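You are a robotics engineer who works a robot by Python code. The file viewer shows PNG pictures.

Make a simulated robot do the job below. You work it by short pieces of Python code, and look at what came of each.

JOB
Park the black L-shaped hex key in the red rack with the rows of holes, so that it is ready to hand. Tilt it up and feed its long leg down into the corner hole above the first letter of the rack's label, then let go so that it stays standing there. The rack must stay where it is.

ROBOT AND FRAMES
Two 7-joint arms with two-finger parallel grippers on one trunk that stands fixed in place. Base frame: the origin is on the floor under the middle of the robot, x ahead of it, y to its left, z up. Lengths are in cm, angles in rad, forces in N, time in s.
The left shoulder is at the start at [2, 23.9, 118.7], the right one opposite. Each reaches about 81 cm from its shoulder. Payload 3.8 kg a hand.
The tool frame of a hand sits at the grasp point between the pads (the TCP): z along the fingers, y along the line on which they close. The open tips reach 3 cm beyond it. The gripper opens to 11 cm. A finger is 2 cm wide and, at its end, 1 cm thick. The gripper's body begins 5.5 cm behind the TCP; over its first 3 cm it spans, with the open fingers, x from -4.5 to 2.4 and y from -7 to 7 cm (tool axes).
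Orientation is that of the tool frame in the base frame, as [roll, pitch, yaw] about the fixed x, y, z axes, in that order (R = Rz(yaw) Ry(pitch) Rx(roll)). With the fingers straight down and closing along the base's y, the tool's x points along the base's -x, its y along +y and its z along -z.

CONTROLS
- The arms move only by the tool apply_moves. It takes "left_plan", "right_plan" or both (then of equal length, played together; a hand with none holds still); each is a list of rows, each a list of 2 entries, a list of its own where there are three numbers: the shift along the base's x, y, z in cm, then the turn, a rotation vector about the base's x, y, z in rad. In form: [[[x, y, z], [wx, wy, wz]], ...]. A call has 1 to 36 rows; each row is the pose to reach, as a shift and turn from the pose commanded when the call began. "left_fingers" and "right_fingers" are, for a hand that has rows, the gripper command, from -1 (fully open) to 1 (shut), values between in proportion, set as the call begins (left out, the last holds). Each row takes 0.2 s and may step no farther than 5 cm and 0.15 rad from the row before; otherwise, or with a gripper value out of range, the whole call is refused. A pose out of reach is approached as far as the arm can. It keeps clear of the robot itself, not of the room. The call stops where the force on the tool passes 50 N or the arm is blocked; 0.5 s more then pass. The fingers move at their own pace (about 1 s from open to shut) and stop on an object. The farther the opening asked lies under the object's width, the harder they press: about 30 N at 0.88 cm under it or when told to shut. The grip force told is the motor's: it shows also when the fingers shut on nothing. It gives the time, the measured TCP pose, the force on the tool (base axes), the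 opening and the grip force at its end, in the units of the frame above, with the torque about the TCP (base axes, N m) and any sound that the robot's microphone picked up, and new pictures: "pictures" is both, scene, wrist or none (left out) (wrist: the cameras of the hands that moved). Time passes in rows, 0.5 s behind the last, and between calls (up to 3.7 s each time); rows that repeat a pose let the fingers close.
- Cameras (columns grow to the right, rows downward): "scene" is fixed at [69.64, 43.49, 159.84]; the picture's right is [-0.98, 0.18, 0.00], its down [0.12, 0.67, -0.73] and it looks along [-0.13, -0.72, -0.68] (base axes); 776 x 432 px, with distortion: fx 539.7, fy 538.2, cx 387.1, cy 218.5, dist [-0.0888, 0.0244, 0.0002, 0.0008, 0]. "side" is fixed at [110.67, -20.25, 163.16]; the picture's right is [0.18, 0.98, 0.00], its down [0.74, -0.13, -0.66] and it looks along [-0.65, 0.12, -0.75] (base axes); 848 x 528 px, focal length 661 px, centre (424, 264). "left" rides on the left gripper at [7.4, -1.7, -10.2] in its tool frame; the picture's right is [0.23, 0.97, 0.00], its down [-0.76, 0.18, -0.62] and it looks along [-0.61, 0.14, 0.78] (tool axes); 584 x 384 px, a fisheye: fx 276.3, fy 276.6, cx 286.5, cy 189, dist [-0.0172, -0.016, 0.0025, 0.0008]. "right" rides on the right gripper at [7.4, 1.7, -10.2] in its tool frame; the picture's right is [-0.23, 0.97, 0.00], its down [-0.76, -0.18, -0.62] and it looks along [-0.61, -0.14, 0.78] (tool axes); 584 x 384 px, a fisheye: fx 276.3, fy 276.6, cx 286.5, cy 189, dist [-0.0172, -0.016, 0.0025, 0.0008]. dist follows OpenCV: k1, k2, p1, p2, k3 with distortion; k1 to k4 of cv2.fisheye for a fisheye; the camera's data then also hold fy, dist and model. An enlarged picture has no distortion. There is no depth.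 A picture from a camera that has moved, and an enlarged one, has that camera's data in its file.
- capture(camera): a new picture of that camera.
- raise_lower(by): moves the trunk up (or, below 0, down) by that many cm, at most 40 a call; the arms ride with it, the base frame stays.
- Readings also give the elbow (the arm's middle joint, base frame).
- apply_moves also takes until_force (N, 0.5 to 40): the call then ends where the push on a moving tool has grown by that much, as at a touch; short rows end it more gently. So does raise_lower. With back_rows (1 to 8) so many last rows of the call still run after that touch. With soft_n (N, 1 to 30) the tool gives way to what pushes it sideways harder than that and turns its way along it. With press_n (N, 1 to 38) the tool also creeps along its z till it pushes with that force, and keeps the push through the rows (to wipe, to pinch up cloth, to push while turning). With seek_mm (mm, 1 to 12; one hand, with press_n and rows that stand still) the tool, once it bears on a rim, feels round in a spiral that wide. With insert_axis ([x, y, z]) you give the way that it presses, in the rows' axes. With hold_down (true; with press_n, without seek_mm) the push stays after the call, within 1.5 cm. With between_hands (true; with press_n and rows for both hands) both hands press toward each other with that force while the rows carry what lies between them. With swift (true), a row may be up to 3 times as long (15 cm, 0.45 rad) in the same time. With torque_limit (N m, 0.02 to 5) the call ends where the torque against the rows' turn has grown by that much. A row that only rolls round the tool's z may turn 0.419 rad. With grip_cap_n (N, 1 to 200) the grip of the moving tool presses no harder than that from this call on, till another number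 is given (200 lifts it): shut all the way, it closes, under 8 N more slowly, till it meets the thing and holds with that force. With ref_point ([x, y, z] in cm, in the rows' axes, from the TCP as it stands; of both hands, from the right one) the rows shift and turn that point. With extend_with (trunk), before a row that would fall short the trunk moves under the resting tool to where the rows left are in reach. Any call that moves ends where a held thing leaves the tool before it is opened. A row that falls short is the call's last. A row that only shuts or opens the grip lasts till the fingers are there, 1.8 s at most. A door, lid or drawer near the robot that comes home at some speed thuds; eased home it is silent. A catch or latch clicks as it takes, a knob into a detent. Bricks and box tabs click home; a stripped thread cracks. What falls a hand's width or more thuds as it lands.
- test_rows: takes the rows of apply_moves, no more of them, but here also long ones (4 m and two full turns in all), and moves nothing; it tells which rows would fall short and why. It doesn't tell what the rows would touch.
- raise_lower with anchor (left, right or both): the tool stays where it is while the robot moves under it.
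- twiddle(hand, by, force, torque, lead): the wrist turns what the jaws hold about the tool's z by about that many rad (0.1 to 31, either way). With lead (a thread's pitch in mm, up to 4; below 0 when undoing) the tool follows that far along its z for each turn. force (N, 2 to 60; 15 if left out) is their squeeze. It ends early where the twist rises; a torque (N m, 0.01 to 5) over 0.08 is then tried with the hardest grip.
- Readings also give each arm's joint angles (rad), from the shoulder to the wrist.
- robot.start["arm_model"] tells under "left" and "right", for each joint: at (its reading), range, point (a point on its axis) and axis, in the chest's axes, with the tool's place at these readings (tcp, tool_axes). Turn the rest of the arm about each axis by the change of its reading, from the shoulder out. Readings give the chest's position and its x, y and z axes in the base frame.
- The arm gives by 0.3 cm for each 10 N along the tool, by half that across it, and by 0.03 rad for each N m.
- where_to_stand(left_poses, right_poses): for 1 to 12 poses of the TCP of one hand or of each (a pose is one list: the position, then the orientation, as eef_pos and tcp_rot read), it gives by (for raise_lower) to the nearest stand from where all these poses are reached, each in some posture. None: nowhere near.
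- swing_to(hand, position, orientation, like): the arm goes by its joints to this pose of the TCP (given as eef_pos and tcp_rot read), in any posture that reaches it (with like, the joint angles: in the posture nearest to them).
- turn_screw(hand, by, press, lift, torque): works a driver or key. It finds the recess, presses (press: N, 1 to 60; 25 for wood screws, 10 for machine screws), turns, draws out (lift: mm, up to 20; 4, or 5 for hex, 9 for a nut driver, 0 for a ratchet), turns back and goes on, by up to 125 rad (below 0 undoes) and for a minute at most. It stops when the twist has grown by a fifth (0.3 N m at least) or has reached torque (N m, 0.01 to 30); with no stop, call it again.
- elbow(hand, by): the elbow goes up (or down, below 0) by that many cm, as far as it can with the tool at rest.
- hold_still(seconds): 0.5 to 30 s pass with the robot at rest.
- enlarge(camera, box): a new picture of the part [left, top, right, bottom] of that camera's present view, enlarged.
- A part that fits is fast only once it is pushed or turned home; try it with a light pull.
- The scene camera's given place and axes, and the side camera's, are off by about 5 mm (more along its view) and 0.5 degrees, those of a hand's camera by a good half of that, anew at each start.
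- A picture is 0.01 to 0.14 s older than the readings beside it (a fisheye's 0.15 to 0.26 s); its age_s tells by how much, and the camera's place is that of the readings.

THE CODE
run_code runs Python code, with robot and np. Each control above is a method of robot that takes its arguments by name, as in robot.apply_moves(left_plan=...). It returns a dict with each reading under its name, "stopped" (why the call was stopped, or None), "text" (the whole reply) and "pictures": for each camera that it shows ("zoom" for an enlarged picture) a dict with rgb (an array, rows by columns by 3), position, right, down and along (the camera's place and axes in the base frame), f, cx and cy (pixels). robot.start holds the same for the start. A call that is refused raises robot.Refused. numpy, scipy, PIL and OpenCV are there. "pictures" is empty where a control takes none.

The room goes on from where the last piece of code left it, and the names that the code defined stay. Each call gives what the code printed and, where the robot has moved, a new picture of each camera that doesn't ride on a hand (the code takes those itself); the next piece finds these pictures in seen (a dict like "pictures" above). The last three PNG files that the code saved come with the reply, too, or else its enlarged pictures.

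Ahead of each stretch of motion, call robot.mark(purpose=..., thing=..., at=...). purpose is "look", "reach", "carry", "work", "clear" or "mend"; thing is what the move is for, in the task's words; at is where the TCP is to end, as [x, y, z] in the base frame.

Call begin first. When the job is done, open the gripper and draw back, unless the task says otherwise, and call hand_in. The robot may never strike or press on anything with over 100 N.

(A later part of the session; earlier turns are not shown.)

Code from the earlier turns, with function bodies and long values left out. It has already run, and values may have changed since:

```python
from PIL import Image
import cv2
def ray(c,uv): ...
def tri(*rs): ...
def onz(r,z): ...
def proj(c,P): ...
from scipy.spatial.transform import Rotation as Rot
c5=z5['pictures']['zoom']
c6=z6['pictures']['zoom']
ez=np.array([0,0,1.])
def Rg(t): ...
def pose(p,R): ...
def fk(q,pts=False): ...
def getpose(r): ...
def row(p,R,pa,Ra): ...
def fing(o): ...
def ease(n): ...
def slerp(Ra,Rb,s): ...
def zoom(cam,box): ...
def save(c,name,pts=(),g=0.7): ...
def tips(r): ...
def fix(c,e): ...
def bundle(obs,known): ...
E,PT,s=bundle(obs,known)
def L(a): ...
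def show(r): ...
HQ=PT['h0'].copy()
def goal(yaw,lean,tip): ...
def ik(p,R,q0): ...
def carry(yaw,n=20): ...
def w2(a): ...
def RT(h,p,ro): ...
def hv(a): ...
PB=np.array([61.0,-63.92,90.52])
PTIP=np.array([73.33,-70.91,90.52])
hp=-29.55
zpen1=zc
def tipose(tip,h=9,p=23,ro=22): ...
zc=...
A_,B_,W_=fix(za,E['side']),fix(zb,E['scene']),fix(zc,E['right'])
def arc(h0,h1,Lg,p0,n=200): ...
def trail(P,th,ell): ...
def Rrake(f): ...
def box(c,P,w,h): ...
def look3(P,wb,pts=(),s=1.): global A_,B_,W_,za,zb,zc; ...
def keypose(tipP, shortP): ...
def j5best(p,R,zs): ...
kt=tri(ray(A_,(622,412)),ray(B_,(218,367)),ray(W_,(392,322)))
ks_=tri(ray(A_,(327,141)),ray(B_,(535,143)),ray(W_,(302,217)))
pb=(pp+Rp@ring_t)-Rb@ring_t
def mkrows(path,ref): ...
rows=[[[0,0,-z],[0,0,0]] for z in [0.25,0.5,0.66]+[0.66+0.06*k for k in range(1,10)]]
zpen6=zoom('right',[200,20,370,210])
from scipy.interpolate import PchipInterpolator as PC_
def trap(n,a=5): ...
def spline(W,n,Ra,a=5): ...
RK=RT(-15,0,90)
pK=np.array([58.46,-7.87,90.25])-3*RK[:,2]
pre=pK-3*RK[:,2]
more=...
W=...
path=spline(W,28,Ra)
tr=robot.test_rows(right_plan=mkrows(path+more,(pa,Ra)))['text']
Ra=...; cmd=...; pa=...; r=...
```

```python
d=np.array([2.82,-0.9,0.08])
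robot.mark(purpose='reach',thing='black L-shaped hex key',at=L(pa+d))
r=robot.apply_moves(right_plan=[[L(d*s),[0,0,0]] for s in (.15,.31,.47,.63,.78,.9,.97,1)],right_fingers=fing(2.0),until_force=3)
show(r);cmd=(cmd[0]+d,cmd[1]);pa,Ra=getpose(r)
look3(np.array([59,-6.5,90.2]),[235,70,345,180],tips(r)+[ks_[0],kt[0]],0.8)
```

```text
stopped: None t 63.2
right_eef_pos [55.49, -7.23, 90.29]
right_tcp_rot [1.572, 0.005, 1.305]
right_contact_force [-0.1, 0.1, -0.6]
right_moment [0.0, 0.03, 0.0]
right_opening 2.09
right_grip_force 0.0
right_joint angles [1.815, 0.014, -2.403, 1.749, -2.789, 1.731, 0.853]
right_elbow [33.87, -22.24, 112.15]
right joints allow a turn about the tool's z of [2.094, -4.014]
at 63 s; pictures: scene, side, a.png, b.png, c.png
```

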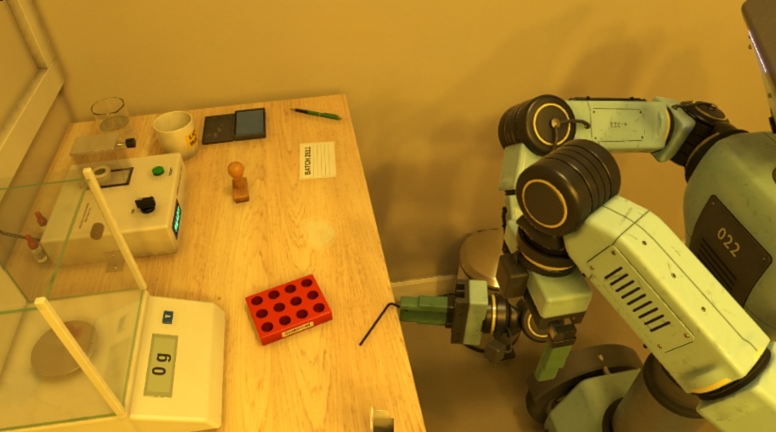

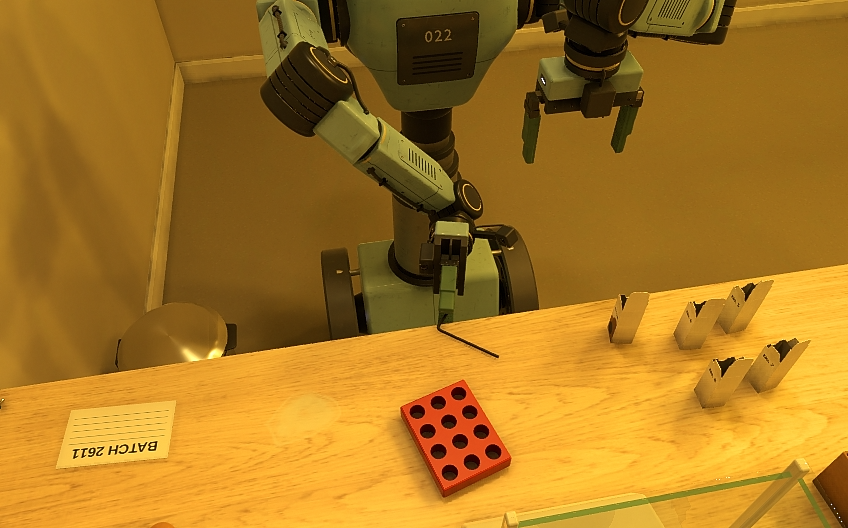

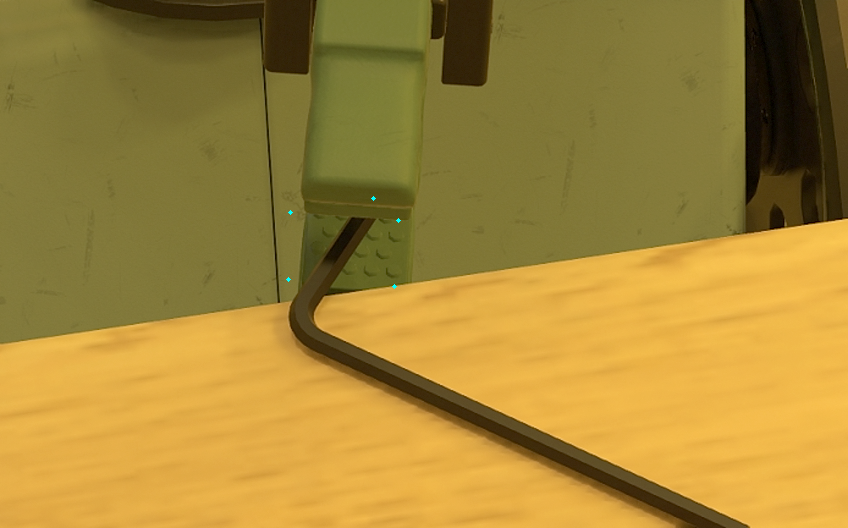

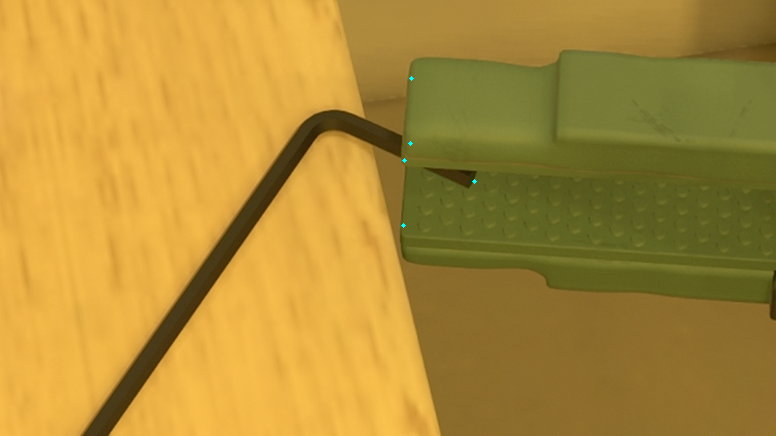

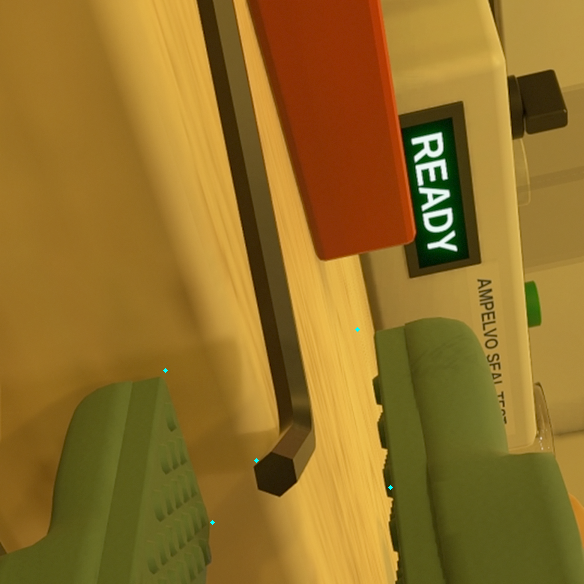

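```python
robot.mark(purpose='reach',thing='black L-shaped hex key',at=L(pa))
r=robot.apply_moves(right_plan=[[[0,0,0],[0,0,0]]],right_fingers=1.0,grip_cap_n=18)
show(r);r_g2=r
zk1=zoom('right',[200,10,370,180])
if 0.25<r['right_opening']<0.5:
    d=np.array([1.2,0,3.0])
    robot.mark(purpose='carry',thing='black L-shaped hex key',at=L(pa+d))
    r=robot.apply_moves(right_plan=[[x,[0,0,0]] for x in ([0,0,.2],[0,0,.8],[0,0,1.7],[.2,0,2.5],[.8,0,2.9],[1.2,0,3.0])])
    show(r);cmd=(cmd[0]+d,cmd[1])
pa,Ra=getpose(r)
look3(np.array([61.5,-6,93.2]),[200,10,370,180],tips(r),1.0);zk2=zc
```

```text
stopped: None t 64.6
left_mean force [0.08, 0.2, 0.14]
right_eef_pos [55.49, -7.23, 90.27]
right_tcp_rot [1.572, 0.005, 1.305]
right_contact_force [-1.0, 1.3, 0.9]
right_mean force [-0.03, 0.0, -0.05]
right_moment [-0.02, -0.06, -0.02]
right_opening 0.31
right_grip_force 18.0
right_joint angles [1.813, 0.014, -2.403, 1.749, -2.791, 1.731, 0.853]
right_elbow [33.87, -22.24, 112.15]
right joints allow a turn about the tool's z of [2.094, -4.014]
stopped: None t 66.1
right_eef_pos [56.59, -7.26, 93.33]
right_tcp_rot [1.572, 0.005, 1.305]
right_contact_force [-0.1, 0.2, 0.0]
right_moment [-0.03, 0.0, -0.02]
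right_opening 0.31
right_grip_force 18.4
right_joint angles [1.878, 0.04, -2.372, 1.752, -2.765, 1.684, 0.805]
right_elbow [33.47, -23.28, 114.45]
right joints allow a turn about the tool's z of [2.269, -4.014]
at 66 s; pictures: scene, side, a.png, b.png, c.png
```

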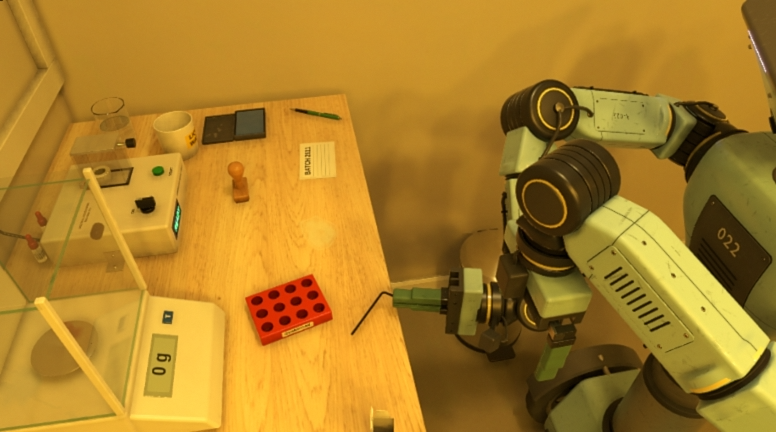

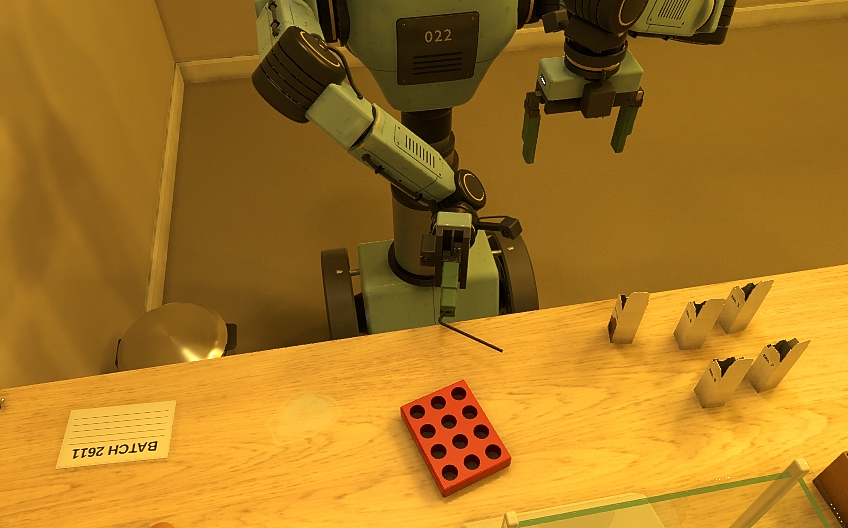

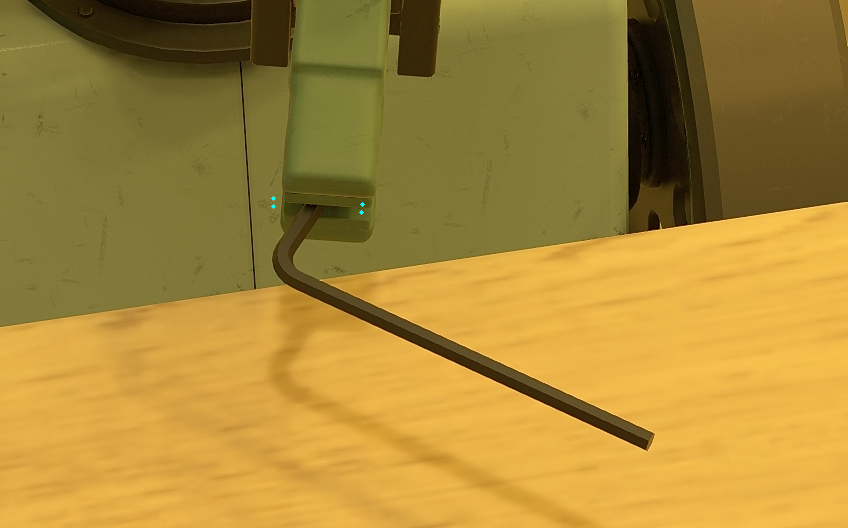

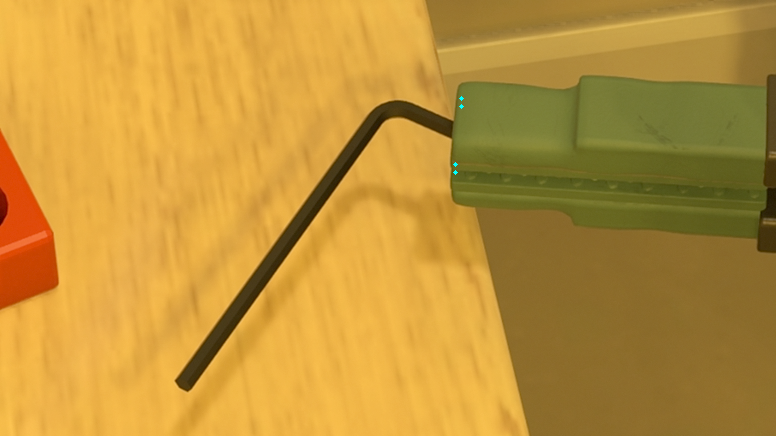

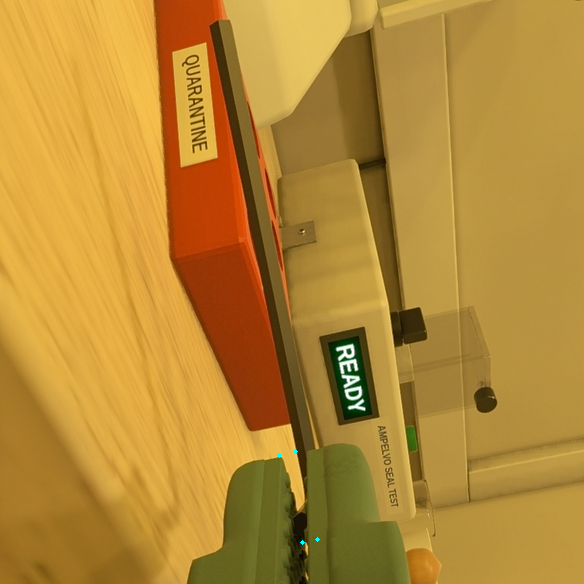

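```python
def plane(c,a,b):
    o,d1=ray(c,a);_,d2=ray(c,b);n=np.cross(d1,d2);return o,n/np.linalg.norm(n)
tk=tri(ray(A_,(651,441)),ray(B_,(183,386)));print(tk)
N=np.array([plane(A_,(651,441),(300,282))[1],plane(B_,(183,386),(372,125))[1],plane(W_,(220,23),(305,440))[1]])
ud=np.linalg.svd(N)[2][-1];ud*=np.sign(ud[0]);print(ud,N@ud)
Tt=Ra.T@(tk[0]-pa-[0.08,0.12,0]);ut=Ra.T@ud;print(Tt,ut,np.degrees(np.arctan2(ut[2],ut[0])))
hh=15.7;sd=-hv(hh)
def align(R,a,b):
    w=np.cross(a,b);return Rot.from_rotvec(w/np.linalg.norm(w)*np.arctan2(np.linalg.norm(w),a@b)).as_matrix()@R
lean=np.radians(2.0);udes=-(np.cos(lean)*ez+np.sin(lean)*sd)
R2=RT(hh,23,0);R2=align(R2,R2@ut,udes)
Ta=pa+Ra@Tt;Tb=HQ+0.35*sd+0.8*ez;p2=Tb-R2@Tt
path=[]
for s in trap(20):
    R=slerp(Ra,R2,s);p=pa+(p2-pa)*s
    p[2]=Ta[2]+(Tb[2]-Ta[2])*s+2.2*max(np.sin(np.pi*s),0)**0.6-(R@Tt)[2]
    path.append((p,R))
q=np.array(r['right_joint angles'])
for p,R in path[1::2]:
    body=[p+R@np.array([x,y,z]) for x in(-4.5,2.4) for y in(-7,7) for z in(-5.5,-12)];q=ik(p,R,q)
    print(p,'tip',p+R@Tt,'low',min(body,key=lambda b:b[2]),'cam',p+R@[8.2,1.9,-11.2],q[4:])
print(robot.test_rows(right_plan=mkrows(path+[(p2-2.7*ez,R2)],(pa,Ra)))['text'])
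```

```text
(array([66.875, -2.254, 93.204]), [np.float64(0.0033705719935624916), np.float64(0.0033705719935583746)])
[ 0.638  0.77  -0.006] [-0.002  0.002 -0.002]
[ 7.396 -0.079  8.564] [ 0.91  -0.001  0.414] 24.430489725918733
[57.244 -7.286 94.346] tip [67.309 -2.144 93.805] low [46.058 -2.573 87.175] cam [48.32   3.431 95.679] [-2.767  1.643  0.754]
[58.771 -7.348 95.968] tip [68.464 -1.72  94.414] low [47.143 -4.373 88.571] cam [49.198  2.881 96.098] [-2.783  1.531  0.64 ]
[60.952 -7.436 98.012] tip [70.023 -1.411 94.938] low [55.362 -7.541 90.68 ] cam [50.468  1.75  96.601] [-2.81   1.354  0.485]
[63.132 -7.524 99.833] tip [71.504 -1.465 95.223] low [57.366 -9.561 92.932] cam [51.795  0.26  97.158] [-2.838  1.161  0.34 ]
[ 65.313  -7.612 101.388] tip [72.94  -1.885 95.299] low [ 59.565 -11.465  95.294] cam [53.221 -1.521 97.787] [-2.869  0.954  0.206]
[ 67.494  -7.701 102.609] tip [74.367 -2.654 95.17 ] low [ 61.958 -13.165  97.658] cam [54.782 -3.511 98.467] [-2.906  0.739  0.089]
[ 69.675  -7.789 103.426] tip [75.823 -3.74  94.833] low [ 64.535 -14.582  99.899] cam [56.51  -5.616 99.151] [-2.956  0.52  -0.008]
[ 71.855  -7.877 103.752] tip [77.343 -5.092 94.256] low [ 67.276 -15.652 101.859] cam [58.426 -7.739 99.762] [-3.032  0.303 -0.09 ]
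[ 73.382  -7.938 103.565] tip [78.462 -6.166 93.61 ] low [ 69.279 -16.168 102.899] cam [ 59.886  -9.183 100.014] [-3.099  0.153 -0.15 ]
[ 74.036  -7.965 103.097] tip [78.958 -6.651 92.993] low [ 70.155 -16.327 102.97 ] cam [60.543 -9.781 99.793] [-3.132  0.093 -0.178]
right hand would fall short: row 11, 12 (row 11: joint 3, 5 at its end (1 is at the shoulder); short by 0.6 cm and 0.052 rad; another posture of the arm reaches the last pose; with extend_with the robot looks for a place from which the rows are in reach)
at 66 s; pictures: scene, side
```

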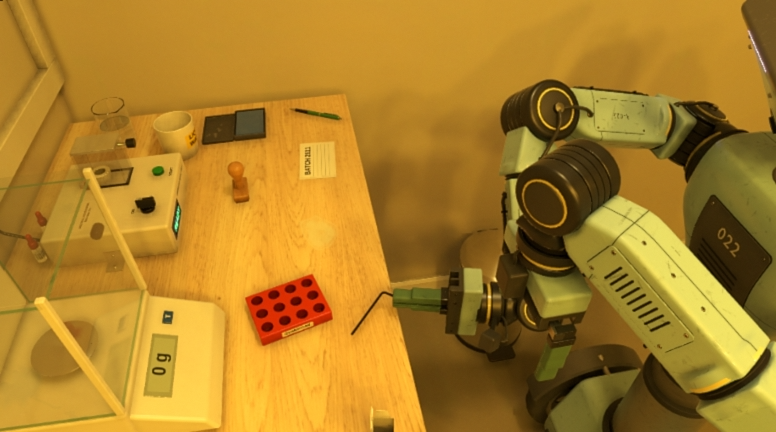

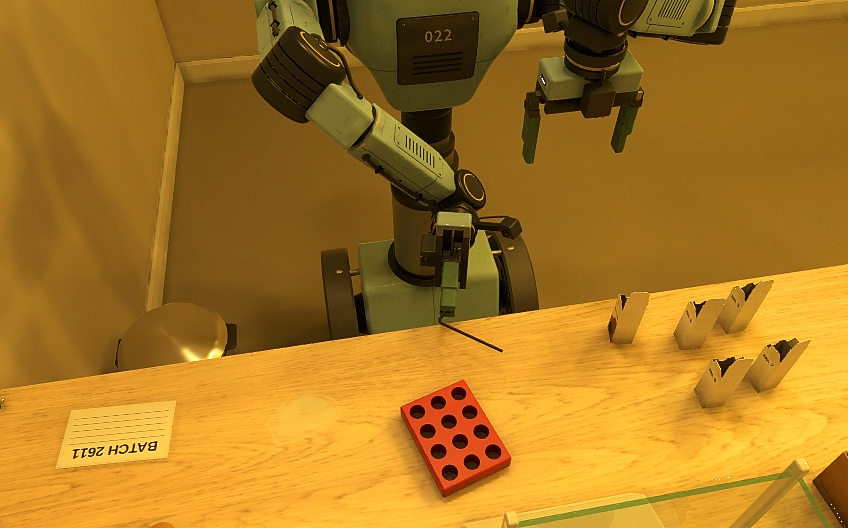

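```python
def plan(hh):
    sd=-hv(hh);udes=-(np.cos(lean)*ez+np.sin(lean)*sd)
    R2=RT(hh,22.4,0);Eb=align(R2,R2@ut,udes)@R2.T;R2=Eb@R2;Ea=Ra@RK.T
    Tb=HQ+0.35*sd+0.8*ez;p2=Tb-R2@Tt;path=[]
    for s in trap(20):
        R=slerp(Ea,Eb,s)@RT(-15+(hh+15)*s**1.6,22.4*(1-(1-s)**1.6),90*(1-s));p=pa+(p2-pa)*s
        p[2]=Ta[2]+(Tb[2]-Ta[2])*s+2.0*max(np.sin(np.pi*s),0)**0.6-(R@Tt)[2]
        path.append((p,R))
    return path
for hh in (8,3):
    path=plan(hh);q=np.array(r['right_joint angles'])
    for p,R in path[1::2]:
        body=[p+R@np.array([x,y,z]) for x in(-4.5,2.4) for y in(-7,7) for z in(-5.5,-12)];q=ik(p,R,q)
        print(p,'tip',p+R@Tt,'low',min(body,key=lambda b:b[2]),'cam',p+R@[8.2,1.9,-11.2],q[4:])
    print(hh,robot.test_rows(right_plan=mkrows(path+[(path[-1][0]-2.7*ez,path[-1][1])],(pa,Ra)))['text'])
```

```text
[57.239 -7.26  94.508] tip [67.414 -2.367 93.75 ] low [52.271 -3.899 87.505] cam [48.626  3.667 96.155] [-2.727  1.64   0.734]
[58.753 -7.258 96.502] tip [68.707 -2.347 94.302] low [53.136 -4.829 89.605] cam [50.045  3.663 97.584] [-2.655  1.523  0.565]
[60.916 -7.257 98.914] tip [70.261 -2.4   94.776] low [54.456 -6.301 92.405] cam [51.73   3.319 99.14 ] [-2.566  1.348  0.317]
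[ 63.079  -7.255 100.901] tip [71.569 -2.616 95.032] low [55.989 -7.901 95.043] cam [ 53.109   2.569 100.281] [-2.485  1.169  0.06 ]
[ 65.242  -7.254 102.441] tip [72.752 -3.041 95.099] low [57.835 -9.566 97.461] cam [ 54.307   1.392 101.041] [-2.408  0.989 -0.203]
[ 67.406  -7.252 103.5  ] tip [73.946 -3.693 94.98 ] low [ 60.056 -11.211  99.585] cam [ 55.467  -0.217 101.432] [-2.33   0.808 -0.47 ]
[ 69.569  -7.251 104.052] tip [75.29  -4.55  94.671] low [ 62.672 -12.736 101.338] cam [ 56.747  -2.237 101.451] [-2.248  0.625 -0.737]
[ 71.732  -7.249 104.058] tip [76.915 -5.556 94.144] low [ 65.656 -14.035 102.628] cam [ 58.303  -4.611 101.06 ] [-2.159  0.436 -0.995]
[ 73.246  -7.248 103.641] tip [78.286 -6.294 93.555] low [ 67.923 -14.759 103.126] cam [ 59.633  -6.432 100.427] [-2.106  0.3   -1.152]
[ 73.895  -7.247 103.097] tip [78.949 -6.605 92.993] low [ 68.928 -15.014 102.97 ] cam [60.28  -7.239 99.793] [-2.113  0.25  -1.199]
8 every row is in reach
[57.237 -7.242 94.508] tip [67.414 -2.353 93.75 ] low [52.271 -3.879 87.505] cam [48.629  3.689 96.155] [-2.727  1.641  0.733]
[58.748 -7.199 96.502] tip [68.717 -2.319 94.302] low [53.139 -4.752 89.605] cam [50.074  3.75  97.584] [-2.652  1.525  0.564]
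[60.906 -7.139 98.913] tip [70.297 -2.371 94.776] low [54.456 -6.121 92.404] cam [51.821  3.524 99.139] [-2.557  1.356  0.312]
[ 63.064  -7.078 100.901] tip [71.637 -2.594 95.032] low [55.964 -7.595 95.042] cam [ 53.275   2.925 100.279] [-2.468  1.187  0.05 ]
[ 65.223  -7.017 102.44 ] tip [72.851 -3.023 95.099] low [57.752 -9.115 97.46 ] cam [ 54.541   1.94  101.039] [-2.381  1.021 -0.221]
[ 67.381  -6.956 103.499] tip [74.063 -3.669 94.98 ] low [ 59.875 -10.61   99.583] cam [ 55.742   0.564 101.43 ] [-2.292  0.86  -0.501]
[ 69.539  -6.896 104.052] tip [75.401 -4.515 94.671] low [ 62.351 -11.993 101.337] cam [ 57.013  -1.184 101.449] [-2.198  0.705 -0.791]
[ 71.697  -6.835 104.058] tip [76.988 -5.511 94.144] low [ 65.159 -13.176 102.627] cam [ 58.487  -3.258 101.059] [-2.095  0.558 -1.093]
[ 73.208  -6.792 103.641] tip [78.309 -6.255 93.555] low [ 67.287 -13.841 103.126] cam [ 59.708  -4.863 100.427] [-2.021  0.459 -1.308]
[ 73.855  -6.774 103.097] tip [78.946 -6.575 92.993] low [ 68.23  -14.079 102.97 ] cam [60.292 -5.579 99.793] [-2.005  0.419 -1.386]
3 every row is in reach
at 66 s; pictures: scene, side
```

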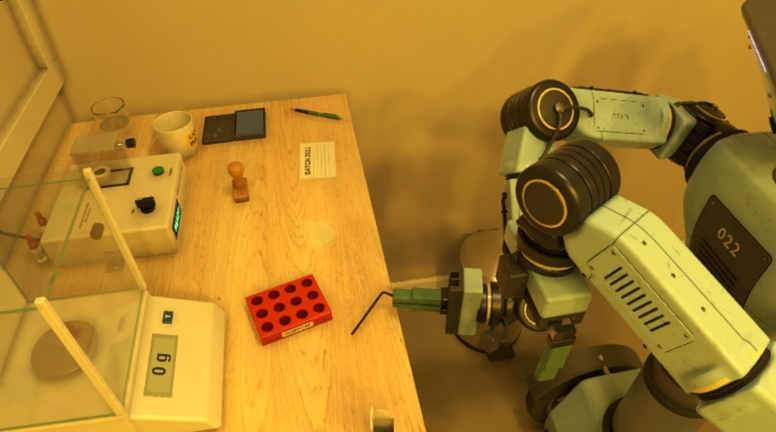

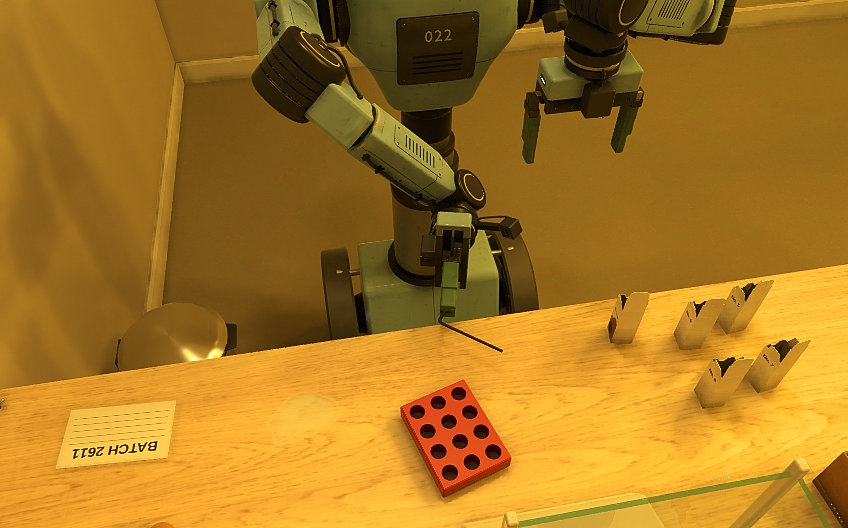

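```python
hh=6;sd=-hv(hh);path=plan(hh)
robot.mark(purpose='carry',thing='black L-shaped hex key',at=L(path[-1][0]))
r=robot.apply_moves(right_plan=mkrows(path,(pa,Ra)))
show(r);print(pose(*path[-1]));cmd=path[-1];pa,Ra=getpose(r)
look3(HQ+[-0.5,0,4.5],[200,10,370,180],[HQ,pa+Ra@Tt],0.9);zk3=zc
```

```text
stopped: None t 70.5
right_eef_pos [74.08, -7.08, 102.89]
right_tcp_rot [3.12, 1.178, -3.062]
right_contact_force [0.0, 0.2, -0.1]
right_moment [0.0, 0.02, -0.02]
right_opening 0.31
right_grip_force 17.9
right_joint angles [1.918, 0.15, -2.157, 1.049, -2.232, 0.6, -1.693]
right_elbow [32.78, -26.35, 115.72]
right joints allow a turn about the tool's z of [5.411, -1.571]
[73.87398942014897, -7.058577197461214, 103.09712050279094, 3.138759867623597, 1.1793090335086616, -3.0394539067235455]
at 71 s; pictures: scene, side, a.png, b.png, c.png
```

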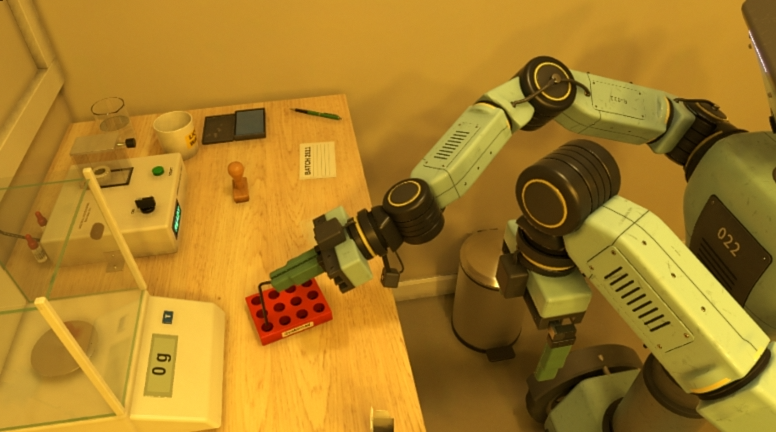

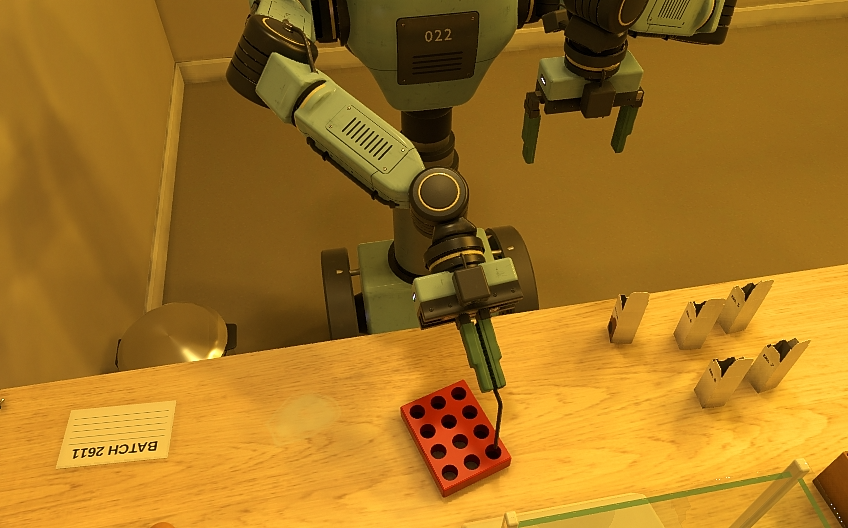

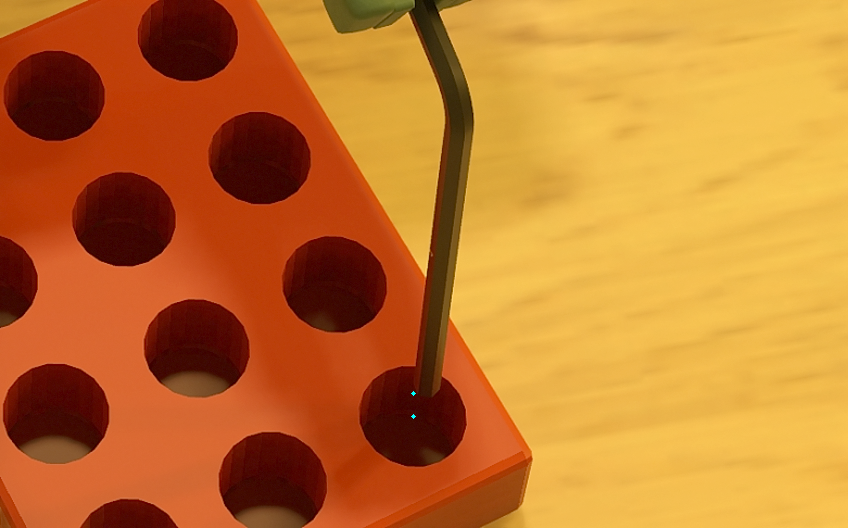

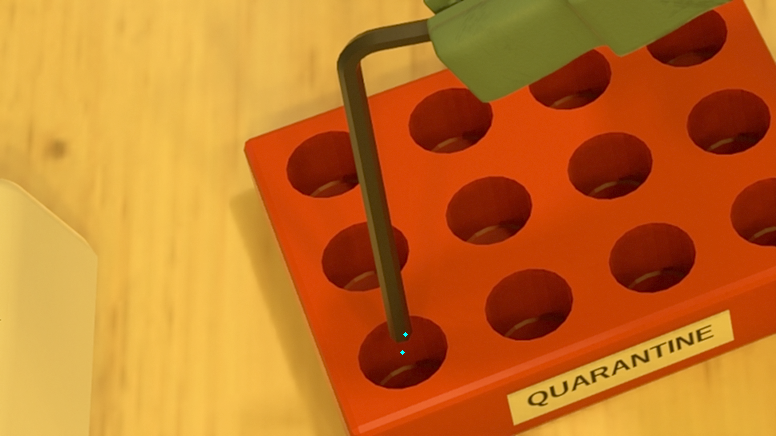

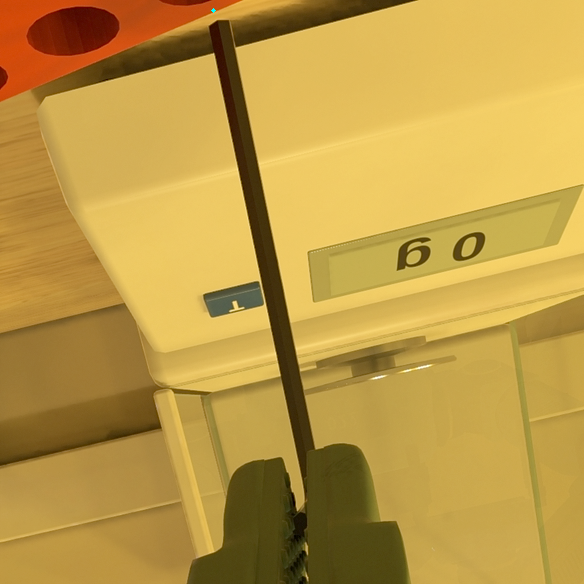

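```python
def shaft(c,Pa,Pb,thr=135):
    a,b=proj(c,Pa),proj(c,Pb);im=c['rgb'][:,:,0].astype(float)
    w=0.46*c['f']/((Pa-c['position'])@c['along']);pts=[]
    for y in range(int(min(a[1],b[1])),int(max(a[1],b[1]))):
        if not 0<=y<im.shape[0]: continue
        x=a[0]+(b[0]-a[0])*(y-a[1])/(b[1]-a[1]);x0,x1=int(x-w*.95),int(x+w*.95)
        s=im[y,x0:x1+1]
        if s[:2].min()<thr+15 or s[-2:].min()<thr+15: continue
        i=np.where(s<thr)[0]
        if len(i)==0: continue
        l=i[0]-(thr-s[i[0]])/(s[i[0]-1]-s[i[0]]);rr=i[-1]+(thr-s[i[-1]])/(s[i[-1]+1]-s[i[-1]])
        if 0.75*w<rr-l<1.12*w: pts.append((x0+(l+rr)/2,y,rr-l))
    pts=np.array(pts)
    for _ in range(3):
        k=np.polyfit(pts[:,1],pts[:,0],1);e=np.abs(np.polyval(k,pts[:,1])-pts[:,0]);pts=pts[e<max(2*e.std()+e.mean(),.3)]
    y0,y1=pts[0,1],pts[-1,1]
    print('  rows',len(pts),y0,y1,'rms',round(e.mean(),2))
    return plane(c,(np.polyval(k,y0),y0),(np.polyval(k,y1),y1))
def keyline(tip,up):
    pl=[shaft(c,tip+1.0*up,tip+8.1*up) for c in (A_,B_)]
    d=np.cross(pl[0][1],pl[1][1]);d/=np.linalg.norm(d)*np.sign(d[2])
    X=np.linalg.solve(np.array([pl[0][1],pl[1][1],ez]),[pl[0][1]@pl[0][0],pl[1][1]@pl[1][0],HQ[2]])
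    return X,d
tk=tri(ray(A_,(427.5,389)),ray(B_,(400,335)));print(tk)
X,up=keyline(tk[0],-Ra@ut);td=np.cross(ez,sd)
print('at rim',X,'offset n,t',(X-HQ)@sd,(X-HQ)@td,'lean n,t',np.degrees([up@sd,up@td]),'kin',np.degrees([-Ra@ut@sd,-Ra@ut@td]))
print('hole',onz(ray(A_,(413,416)),HQ[2]),onz(ray(B_,(403,352)),HQ[2]),onz(ray(fix(c5,E['side']),(400,255)),HQ[2]),onz(ray(fix(c6,E['scene']),(356.5,181)),HQ[2]),HQ)
```

```text
(array([79.22 , -6.355, 93.049]), [np.float64(0.019281721762923424), np.float64(0.01928172176295387)])
  rows 210 146.0 359.0 rms 0.07
  rows 58 117.0 305.0 rms 0.04
at rim [79.211 -6.354 92.193] offset n,t 0.062107698326707976 -0.20988311165881968 lean n,t [2.205 0.326] kin [1.931 0.401]
hole [79.297 -6.551 92.193] [79.272 -6.557 92.193] [79.309 -6.542 92.193] [79.276 -6.543 92.193] [79.295 -6.557 92.193]
at 71 s; pictures: none, as the robot has not moved
```

```python
def dpose(tip,up,tip2,up2):
    Q=align(np.eye(3),up,up2);return (tip2+Q@(pa-tip))-pa,Rot.from_matrix(Q).as_rotvec()
upd=ez+np.tan(np.radians(2.1))*sd;upd/=np.linalg.norm(upd)
tip=X+up*(tk[0][2]-HQ[2])
tip2=HQ+0.5*sd;tip2[2]=90.75
d,w=dpose(tip,up,tip2,upd);print(d,w)
robot.mark(purpose='carry',thing='black L-shaped hex key',at=L(pa+d))
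r=robot.apply_moves(right_plan=[[L(d*s),L(w*s)] for s in ease(7)],until_force=2.5)
show(r);pa,Ra=getpose(r)
look3(HQ+[-0.5,0,3.5],[200,0,370,170],[],0.8)
X,up=keyline(tip2+0.7*upd-0.7*upd,upd)
print('offset n,t',(X-HQ)@sd,(X-HQ)@td,'lean n,t',np.degrees([up@sd,up@td]),'kin',np.degrees([-Ra@ut@sd,-Ra@ut@td]))
```

```text
[-0.369 -0.188 -2.288] [-0.006  0.001 -0.   ]
stopped: None t 72.3
right_eef_pos [73.72, -7.23, 100.7]
right_tcp_rot [3.141, 1.179, -3.042]
right_contact_force [0.2, 0.4, 0.0]
right_moment [0.01, 0.01, 0.02]
right_opening 0.31
right_grip_force 19.0
right_joint angles [1.888, 0.162, -2.162, 1.082, -2.318, 0.613, -1.623]
right_elbow [33.14, -26.75, 115.15]
right joints allow a turn about the tool's z of [5.411, -1.571]
  rows 193 151.0 345.0 rms 0.13
  rows 59 135.0 260.0 rms 0.03
offset n,t 0.5609664612522698 -0.021853267592610106 lean n,t [ 2.025 -0.103] kin [ 1.982 -0.058]
at 72 s; pictures: scene, side, a.png, b.png, c.png
```

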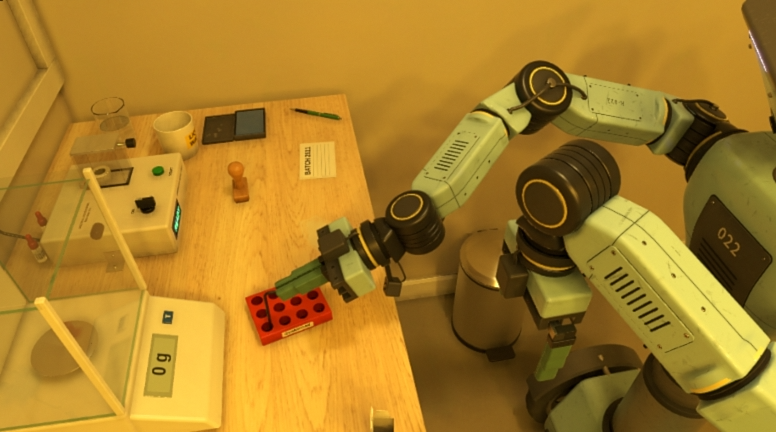

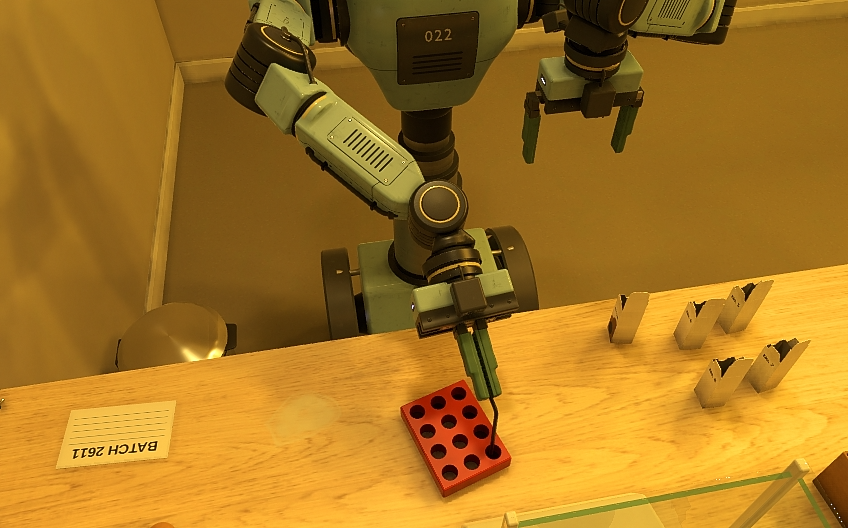

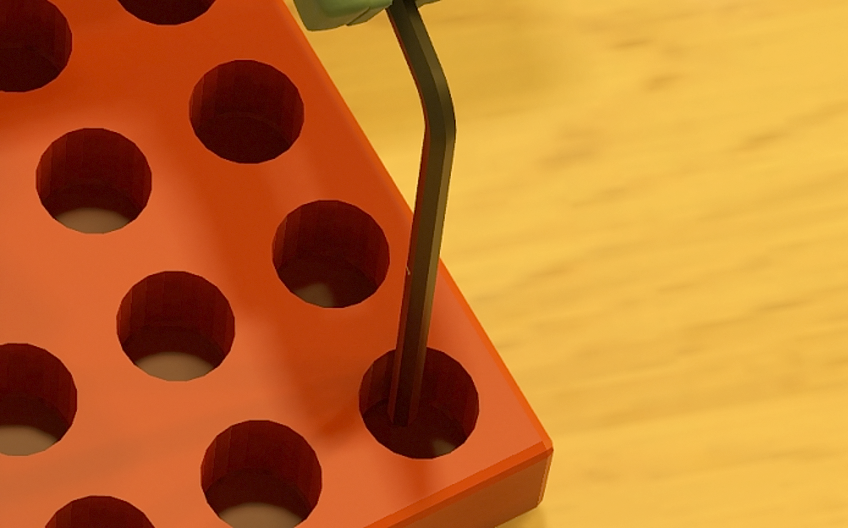

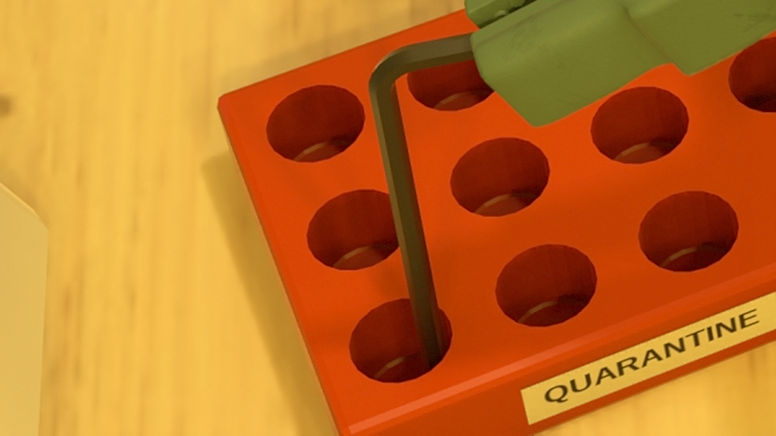

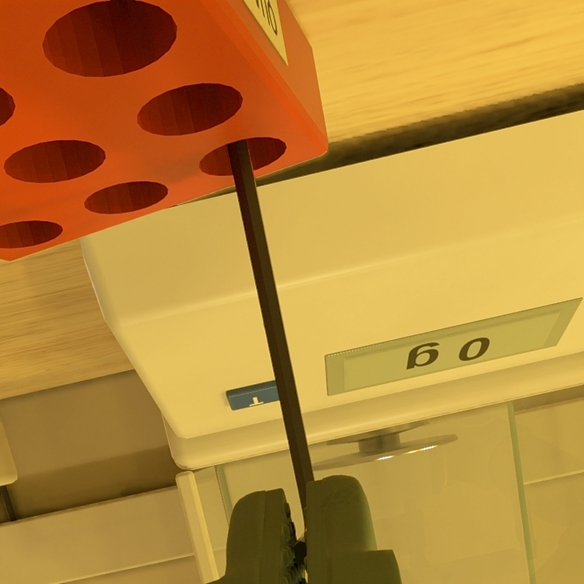

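```python
lat=0.115*sd+0.02*td
rows=[[L(lat*min(k/3,1)-ez*z),[0,0,0]] for k,z in enumerate([.07,.14,.2]+[.2+.04*j for j in range(1,13)],1)]
robot.mark(purpose='carry',thing='black L-shaped hex key',at=L(pa+lat-0.35*ez))
r=robot.apply_moves(right_plan=rows,until_force=1.5)
show(r);pa,Ra=getpose(r)
look3(HQ+[-0.5,0,3.5],[200,0,370,170],[],0.8)
X,up=keyline(tip2+lat-0.3*ez,upd)
print('offset n,t',(X-HQ)@sd,(X-HQ)@td,'lean n,t',np.degrees([up@sd,up@td]),'kin',np.degrees([-Ra@ut@sd,-Ra@ut@td]))
def holeview():
    a=zoom('side',[475,435,515,470]);b=zoom('scene',[250,312,290,348]);ims=[]
    for c,uv in ((a,(400,255)),(b,(356.5,181))):
        ctr=onz(ray(c,uv),92.62);im=(255*(c['rgb']/255.)**0.5).astype(np.uint8).copy()
        for t in np.linspace(0,2*np.pi,24,endpoint=False):
            p=proj(c,ctr+[0.93*np.cos(t),0.93*np.sin(t),0]);cv2.circle(im,(int(round(p[0])),int(round(p[1]))),1,(0,255,0),-1)
        ims.append(im)
    Image.fromarray(np.hstack([ims[0][60:496,200:600],ims[1][:,160:560]])).resize((1200,654)).save('hole.png')
holeview()
```

```text
stopped: stopped in row 11 (right hand): the force on the tool changed by as much as was asked; the commanded pose now lies on the row's line, as far along as the tool got t 75.0
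right_eef_pos [73.45, -7.3, 100.32]
right_tcp_rot [3.139, 1.178, -3.046]
right_contact_force [-0.5, -0.2, 0.0]
right_moment [0.03, -0.06, -0.01]
right_opening 0.31
right_grip_force 18.7
right_joint angles [1.883, 0.168, -2.161, 1.093, -2.337, 0.616, -1.606]
right_elbow [32.85, -26.61, 114.65]
right joints allow a turn about the tool's z of [5.411, -1.571]
  rows 151 154.0 342.0 rms 0.11
  rows 62 138.0 259.0 rms 0.03
offset n,t 0.6930623866724474 0.0013667611915203358 lean n,t [ 2.084 -0.07 ] kin [ 1.925 -0.018]
at 75 s; pictures: scene, side, b.png, c.png, hole.png
```

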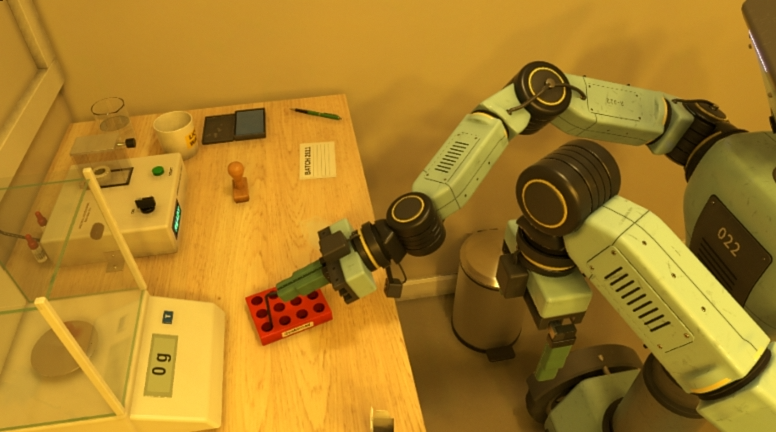

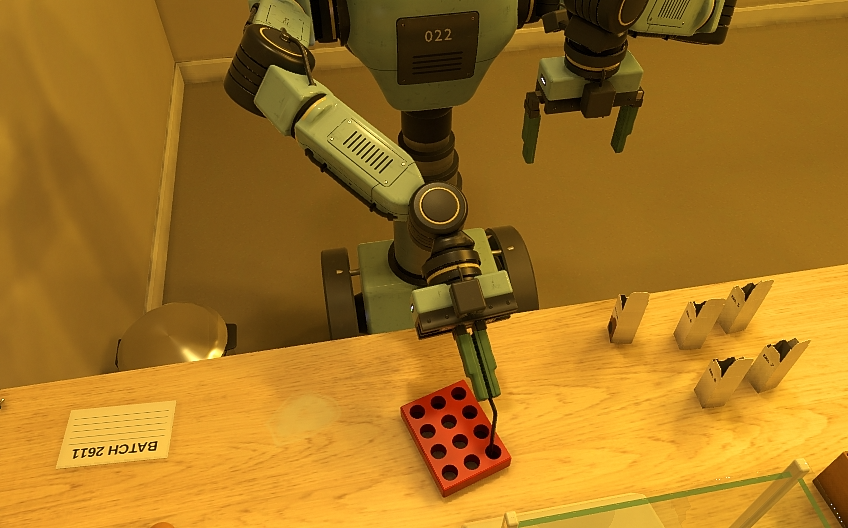

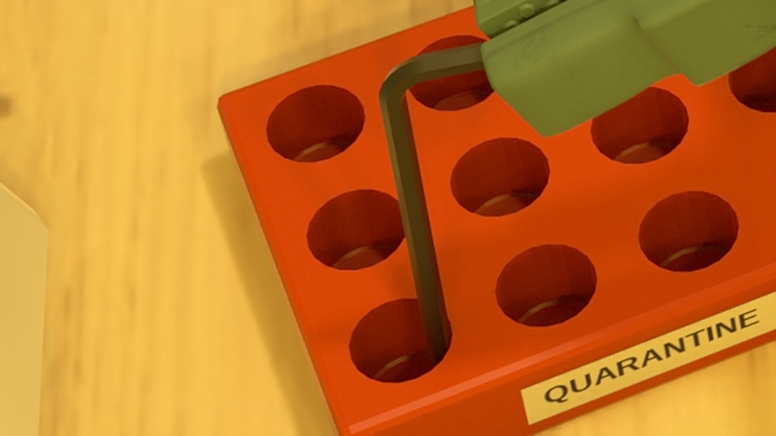

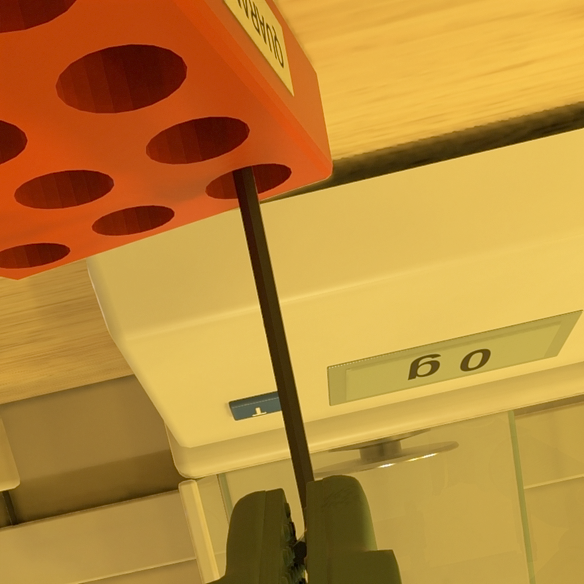

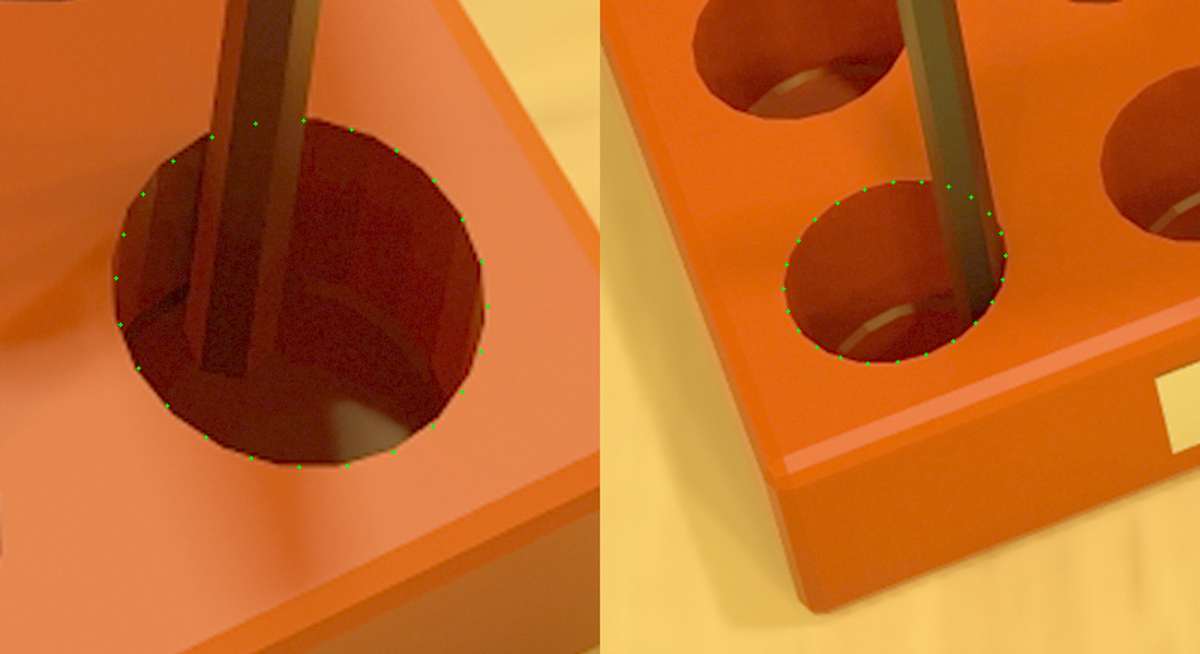

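```python
robot.mark(purpose='clear',thing='black L-shaped hex key',at=L(pa))
r=robot.apply_moves(right_plan=[[[0,0,0],[0,0,0]]],right_fingers=fing(2.5))
show(r);pa,Ra=getpose(r)
look3(HQ+[-0.5,0,3.5],[200,0,370,170],[],0.8)
try:
    X,up=keyline(tip2+lat-0.3*ez,upd)
    print('offset n,t',(X-HQ)@sd,(X-HQ)@td,'lean n,t',np.degrees([up@sd,up@td]))
except Exception as e: print('no fit',e)
```

```text
stopped: None t 75.5
left_mean force [0.1, 0.06, 0.16]
right_eef_pos [73.45, -7.29, 100.31]
right_tcp_rot [3.14, 1.177, -3.045]
right_contact_force [-0.6, 0.0, 0.1]
right_mean force [0.35, 0.19, 0.22]
right_moment [-0.02, 0.01, -0.01]
right_opening 2.49
right_grip_force 0.0
right_joint angles [1.883, 0.168, -2.161, 1.093, -2.339, 0.618, -1.606]
right_elbow [32.85, -26.61, 114.65]
right joints allow a turn about the tool's z of [5.411, -1.571]
no fit too many indices for array: array is 1-dimensional, but 2 were indexed
at 76 s; pictures: scene, side, a.png, b.png, c.png
```

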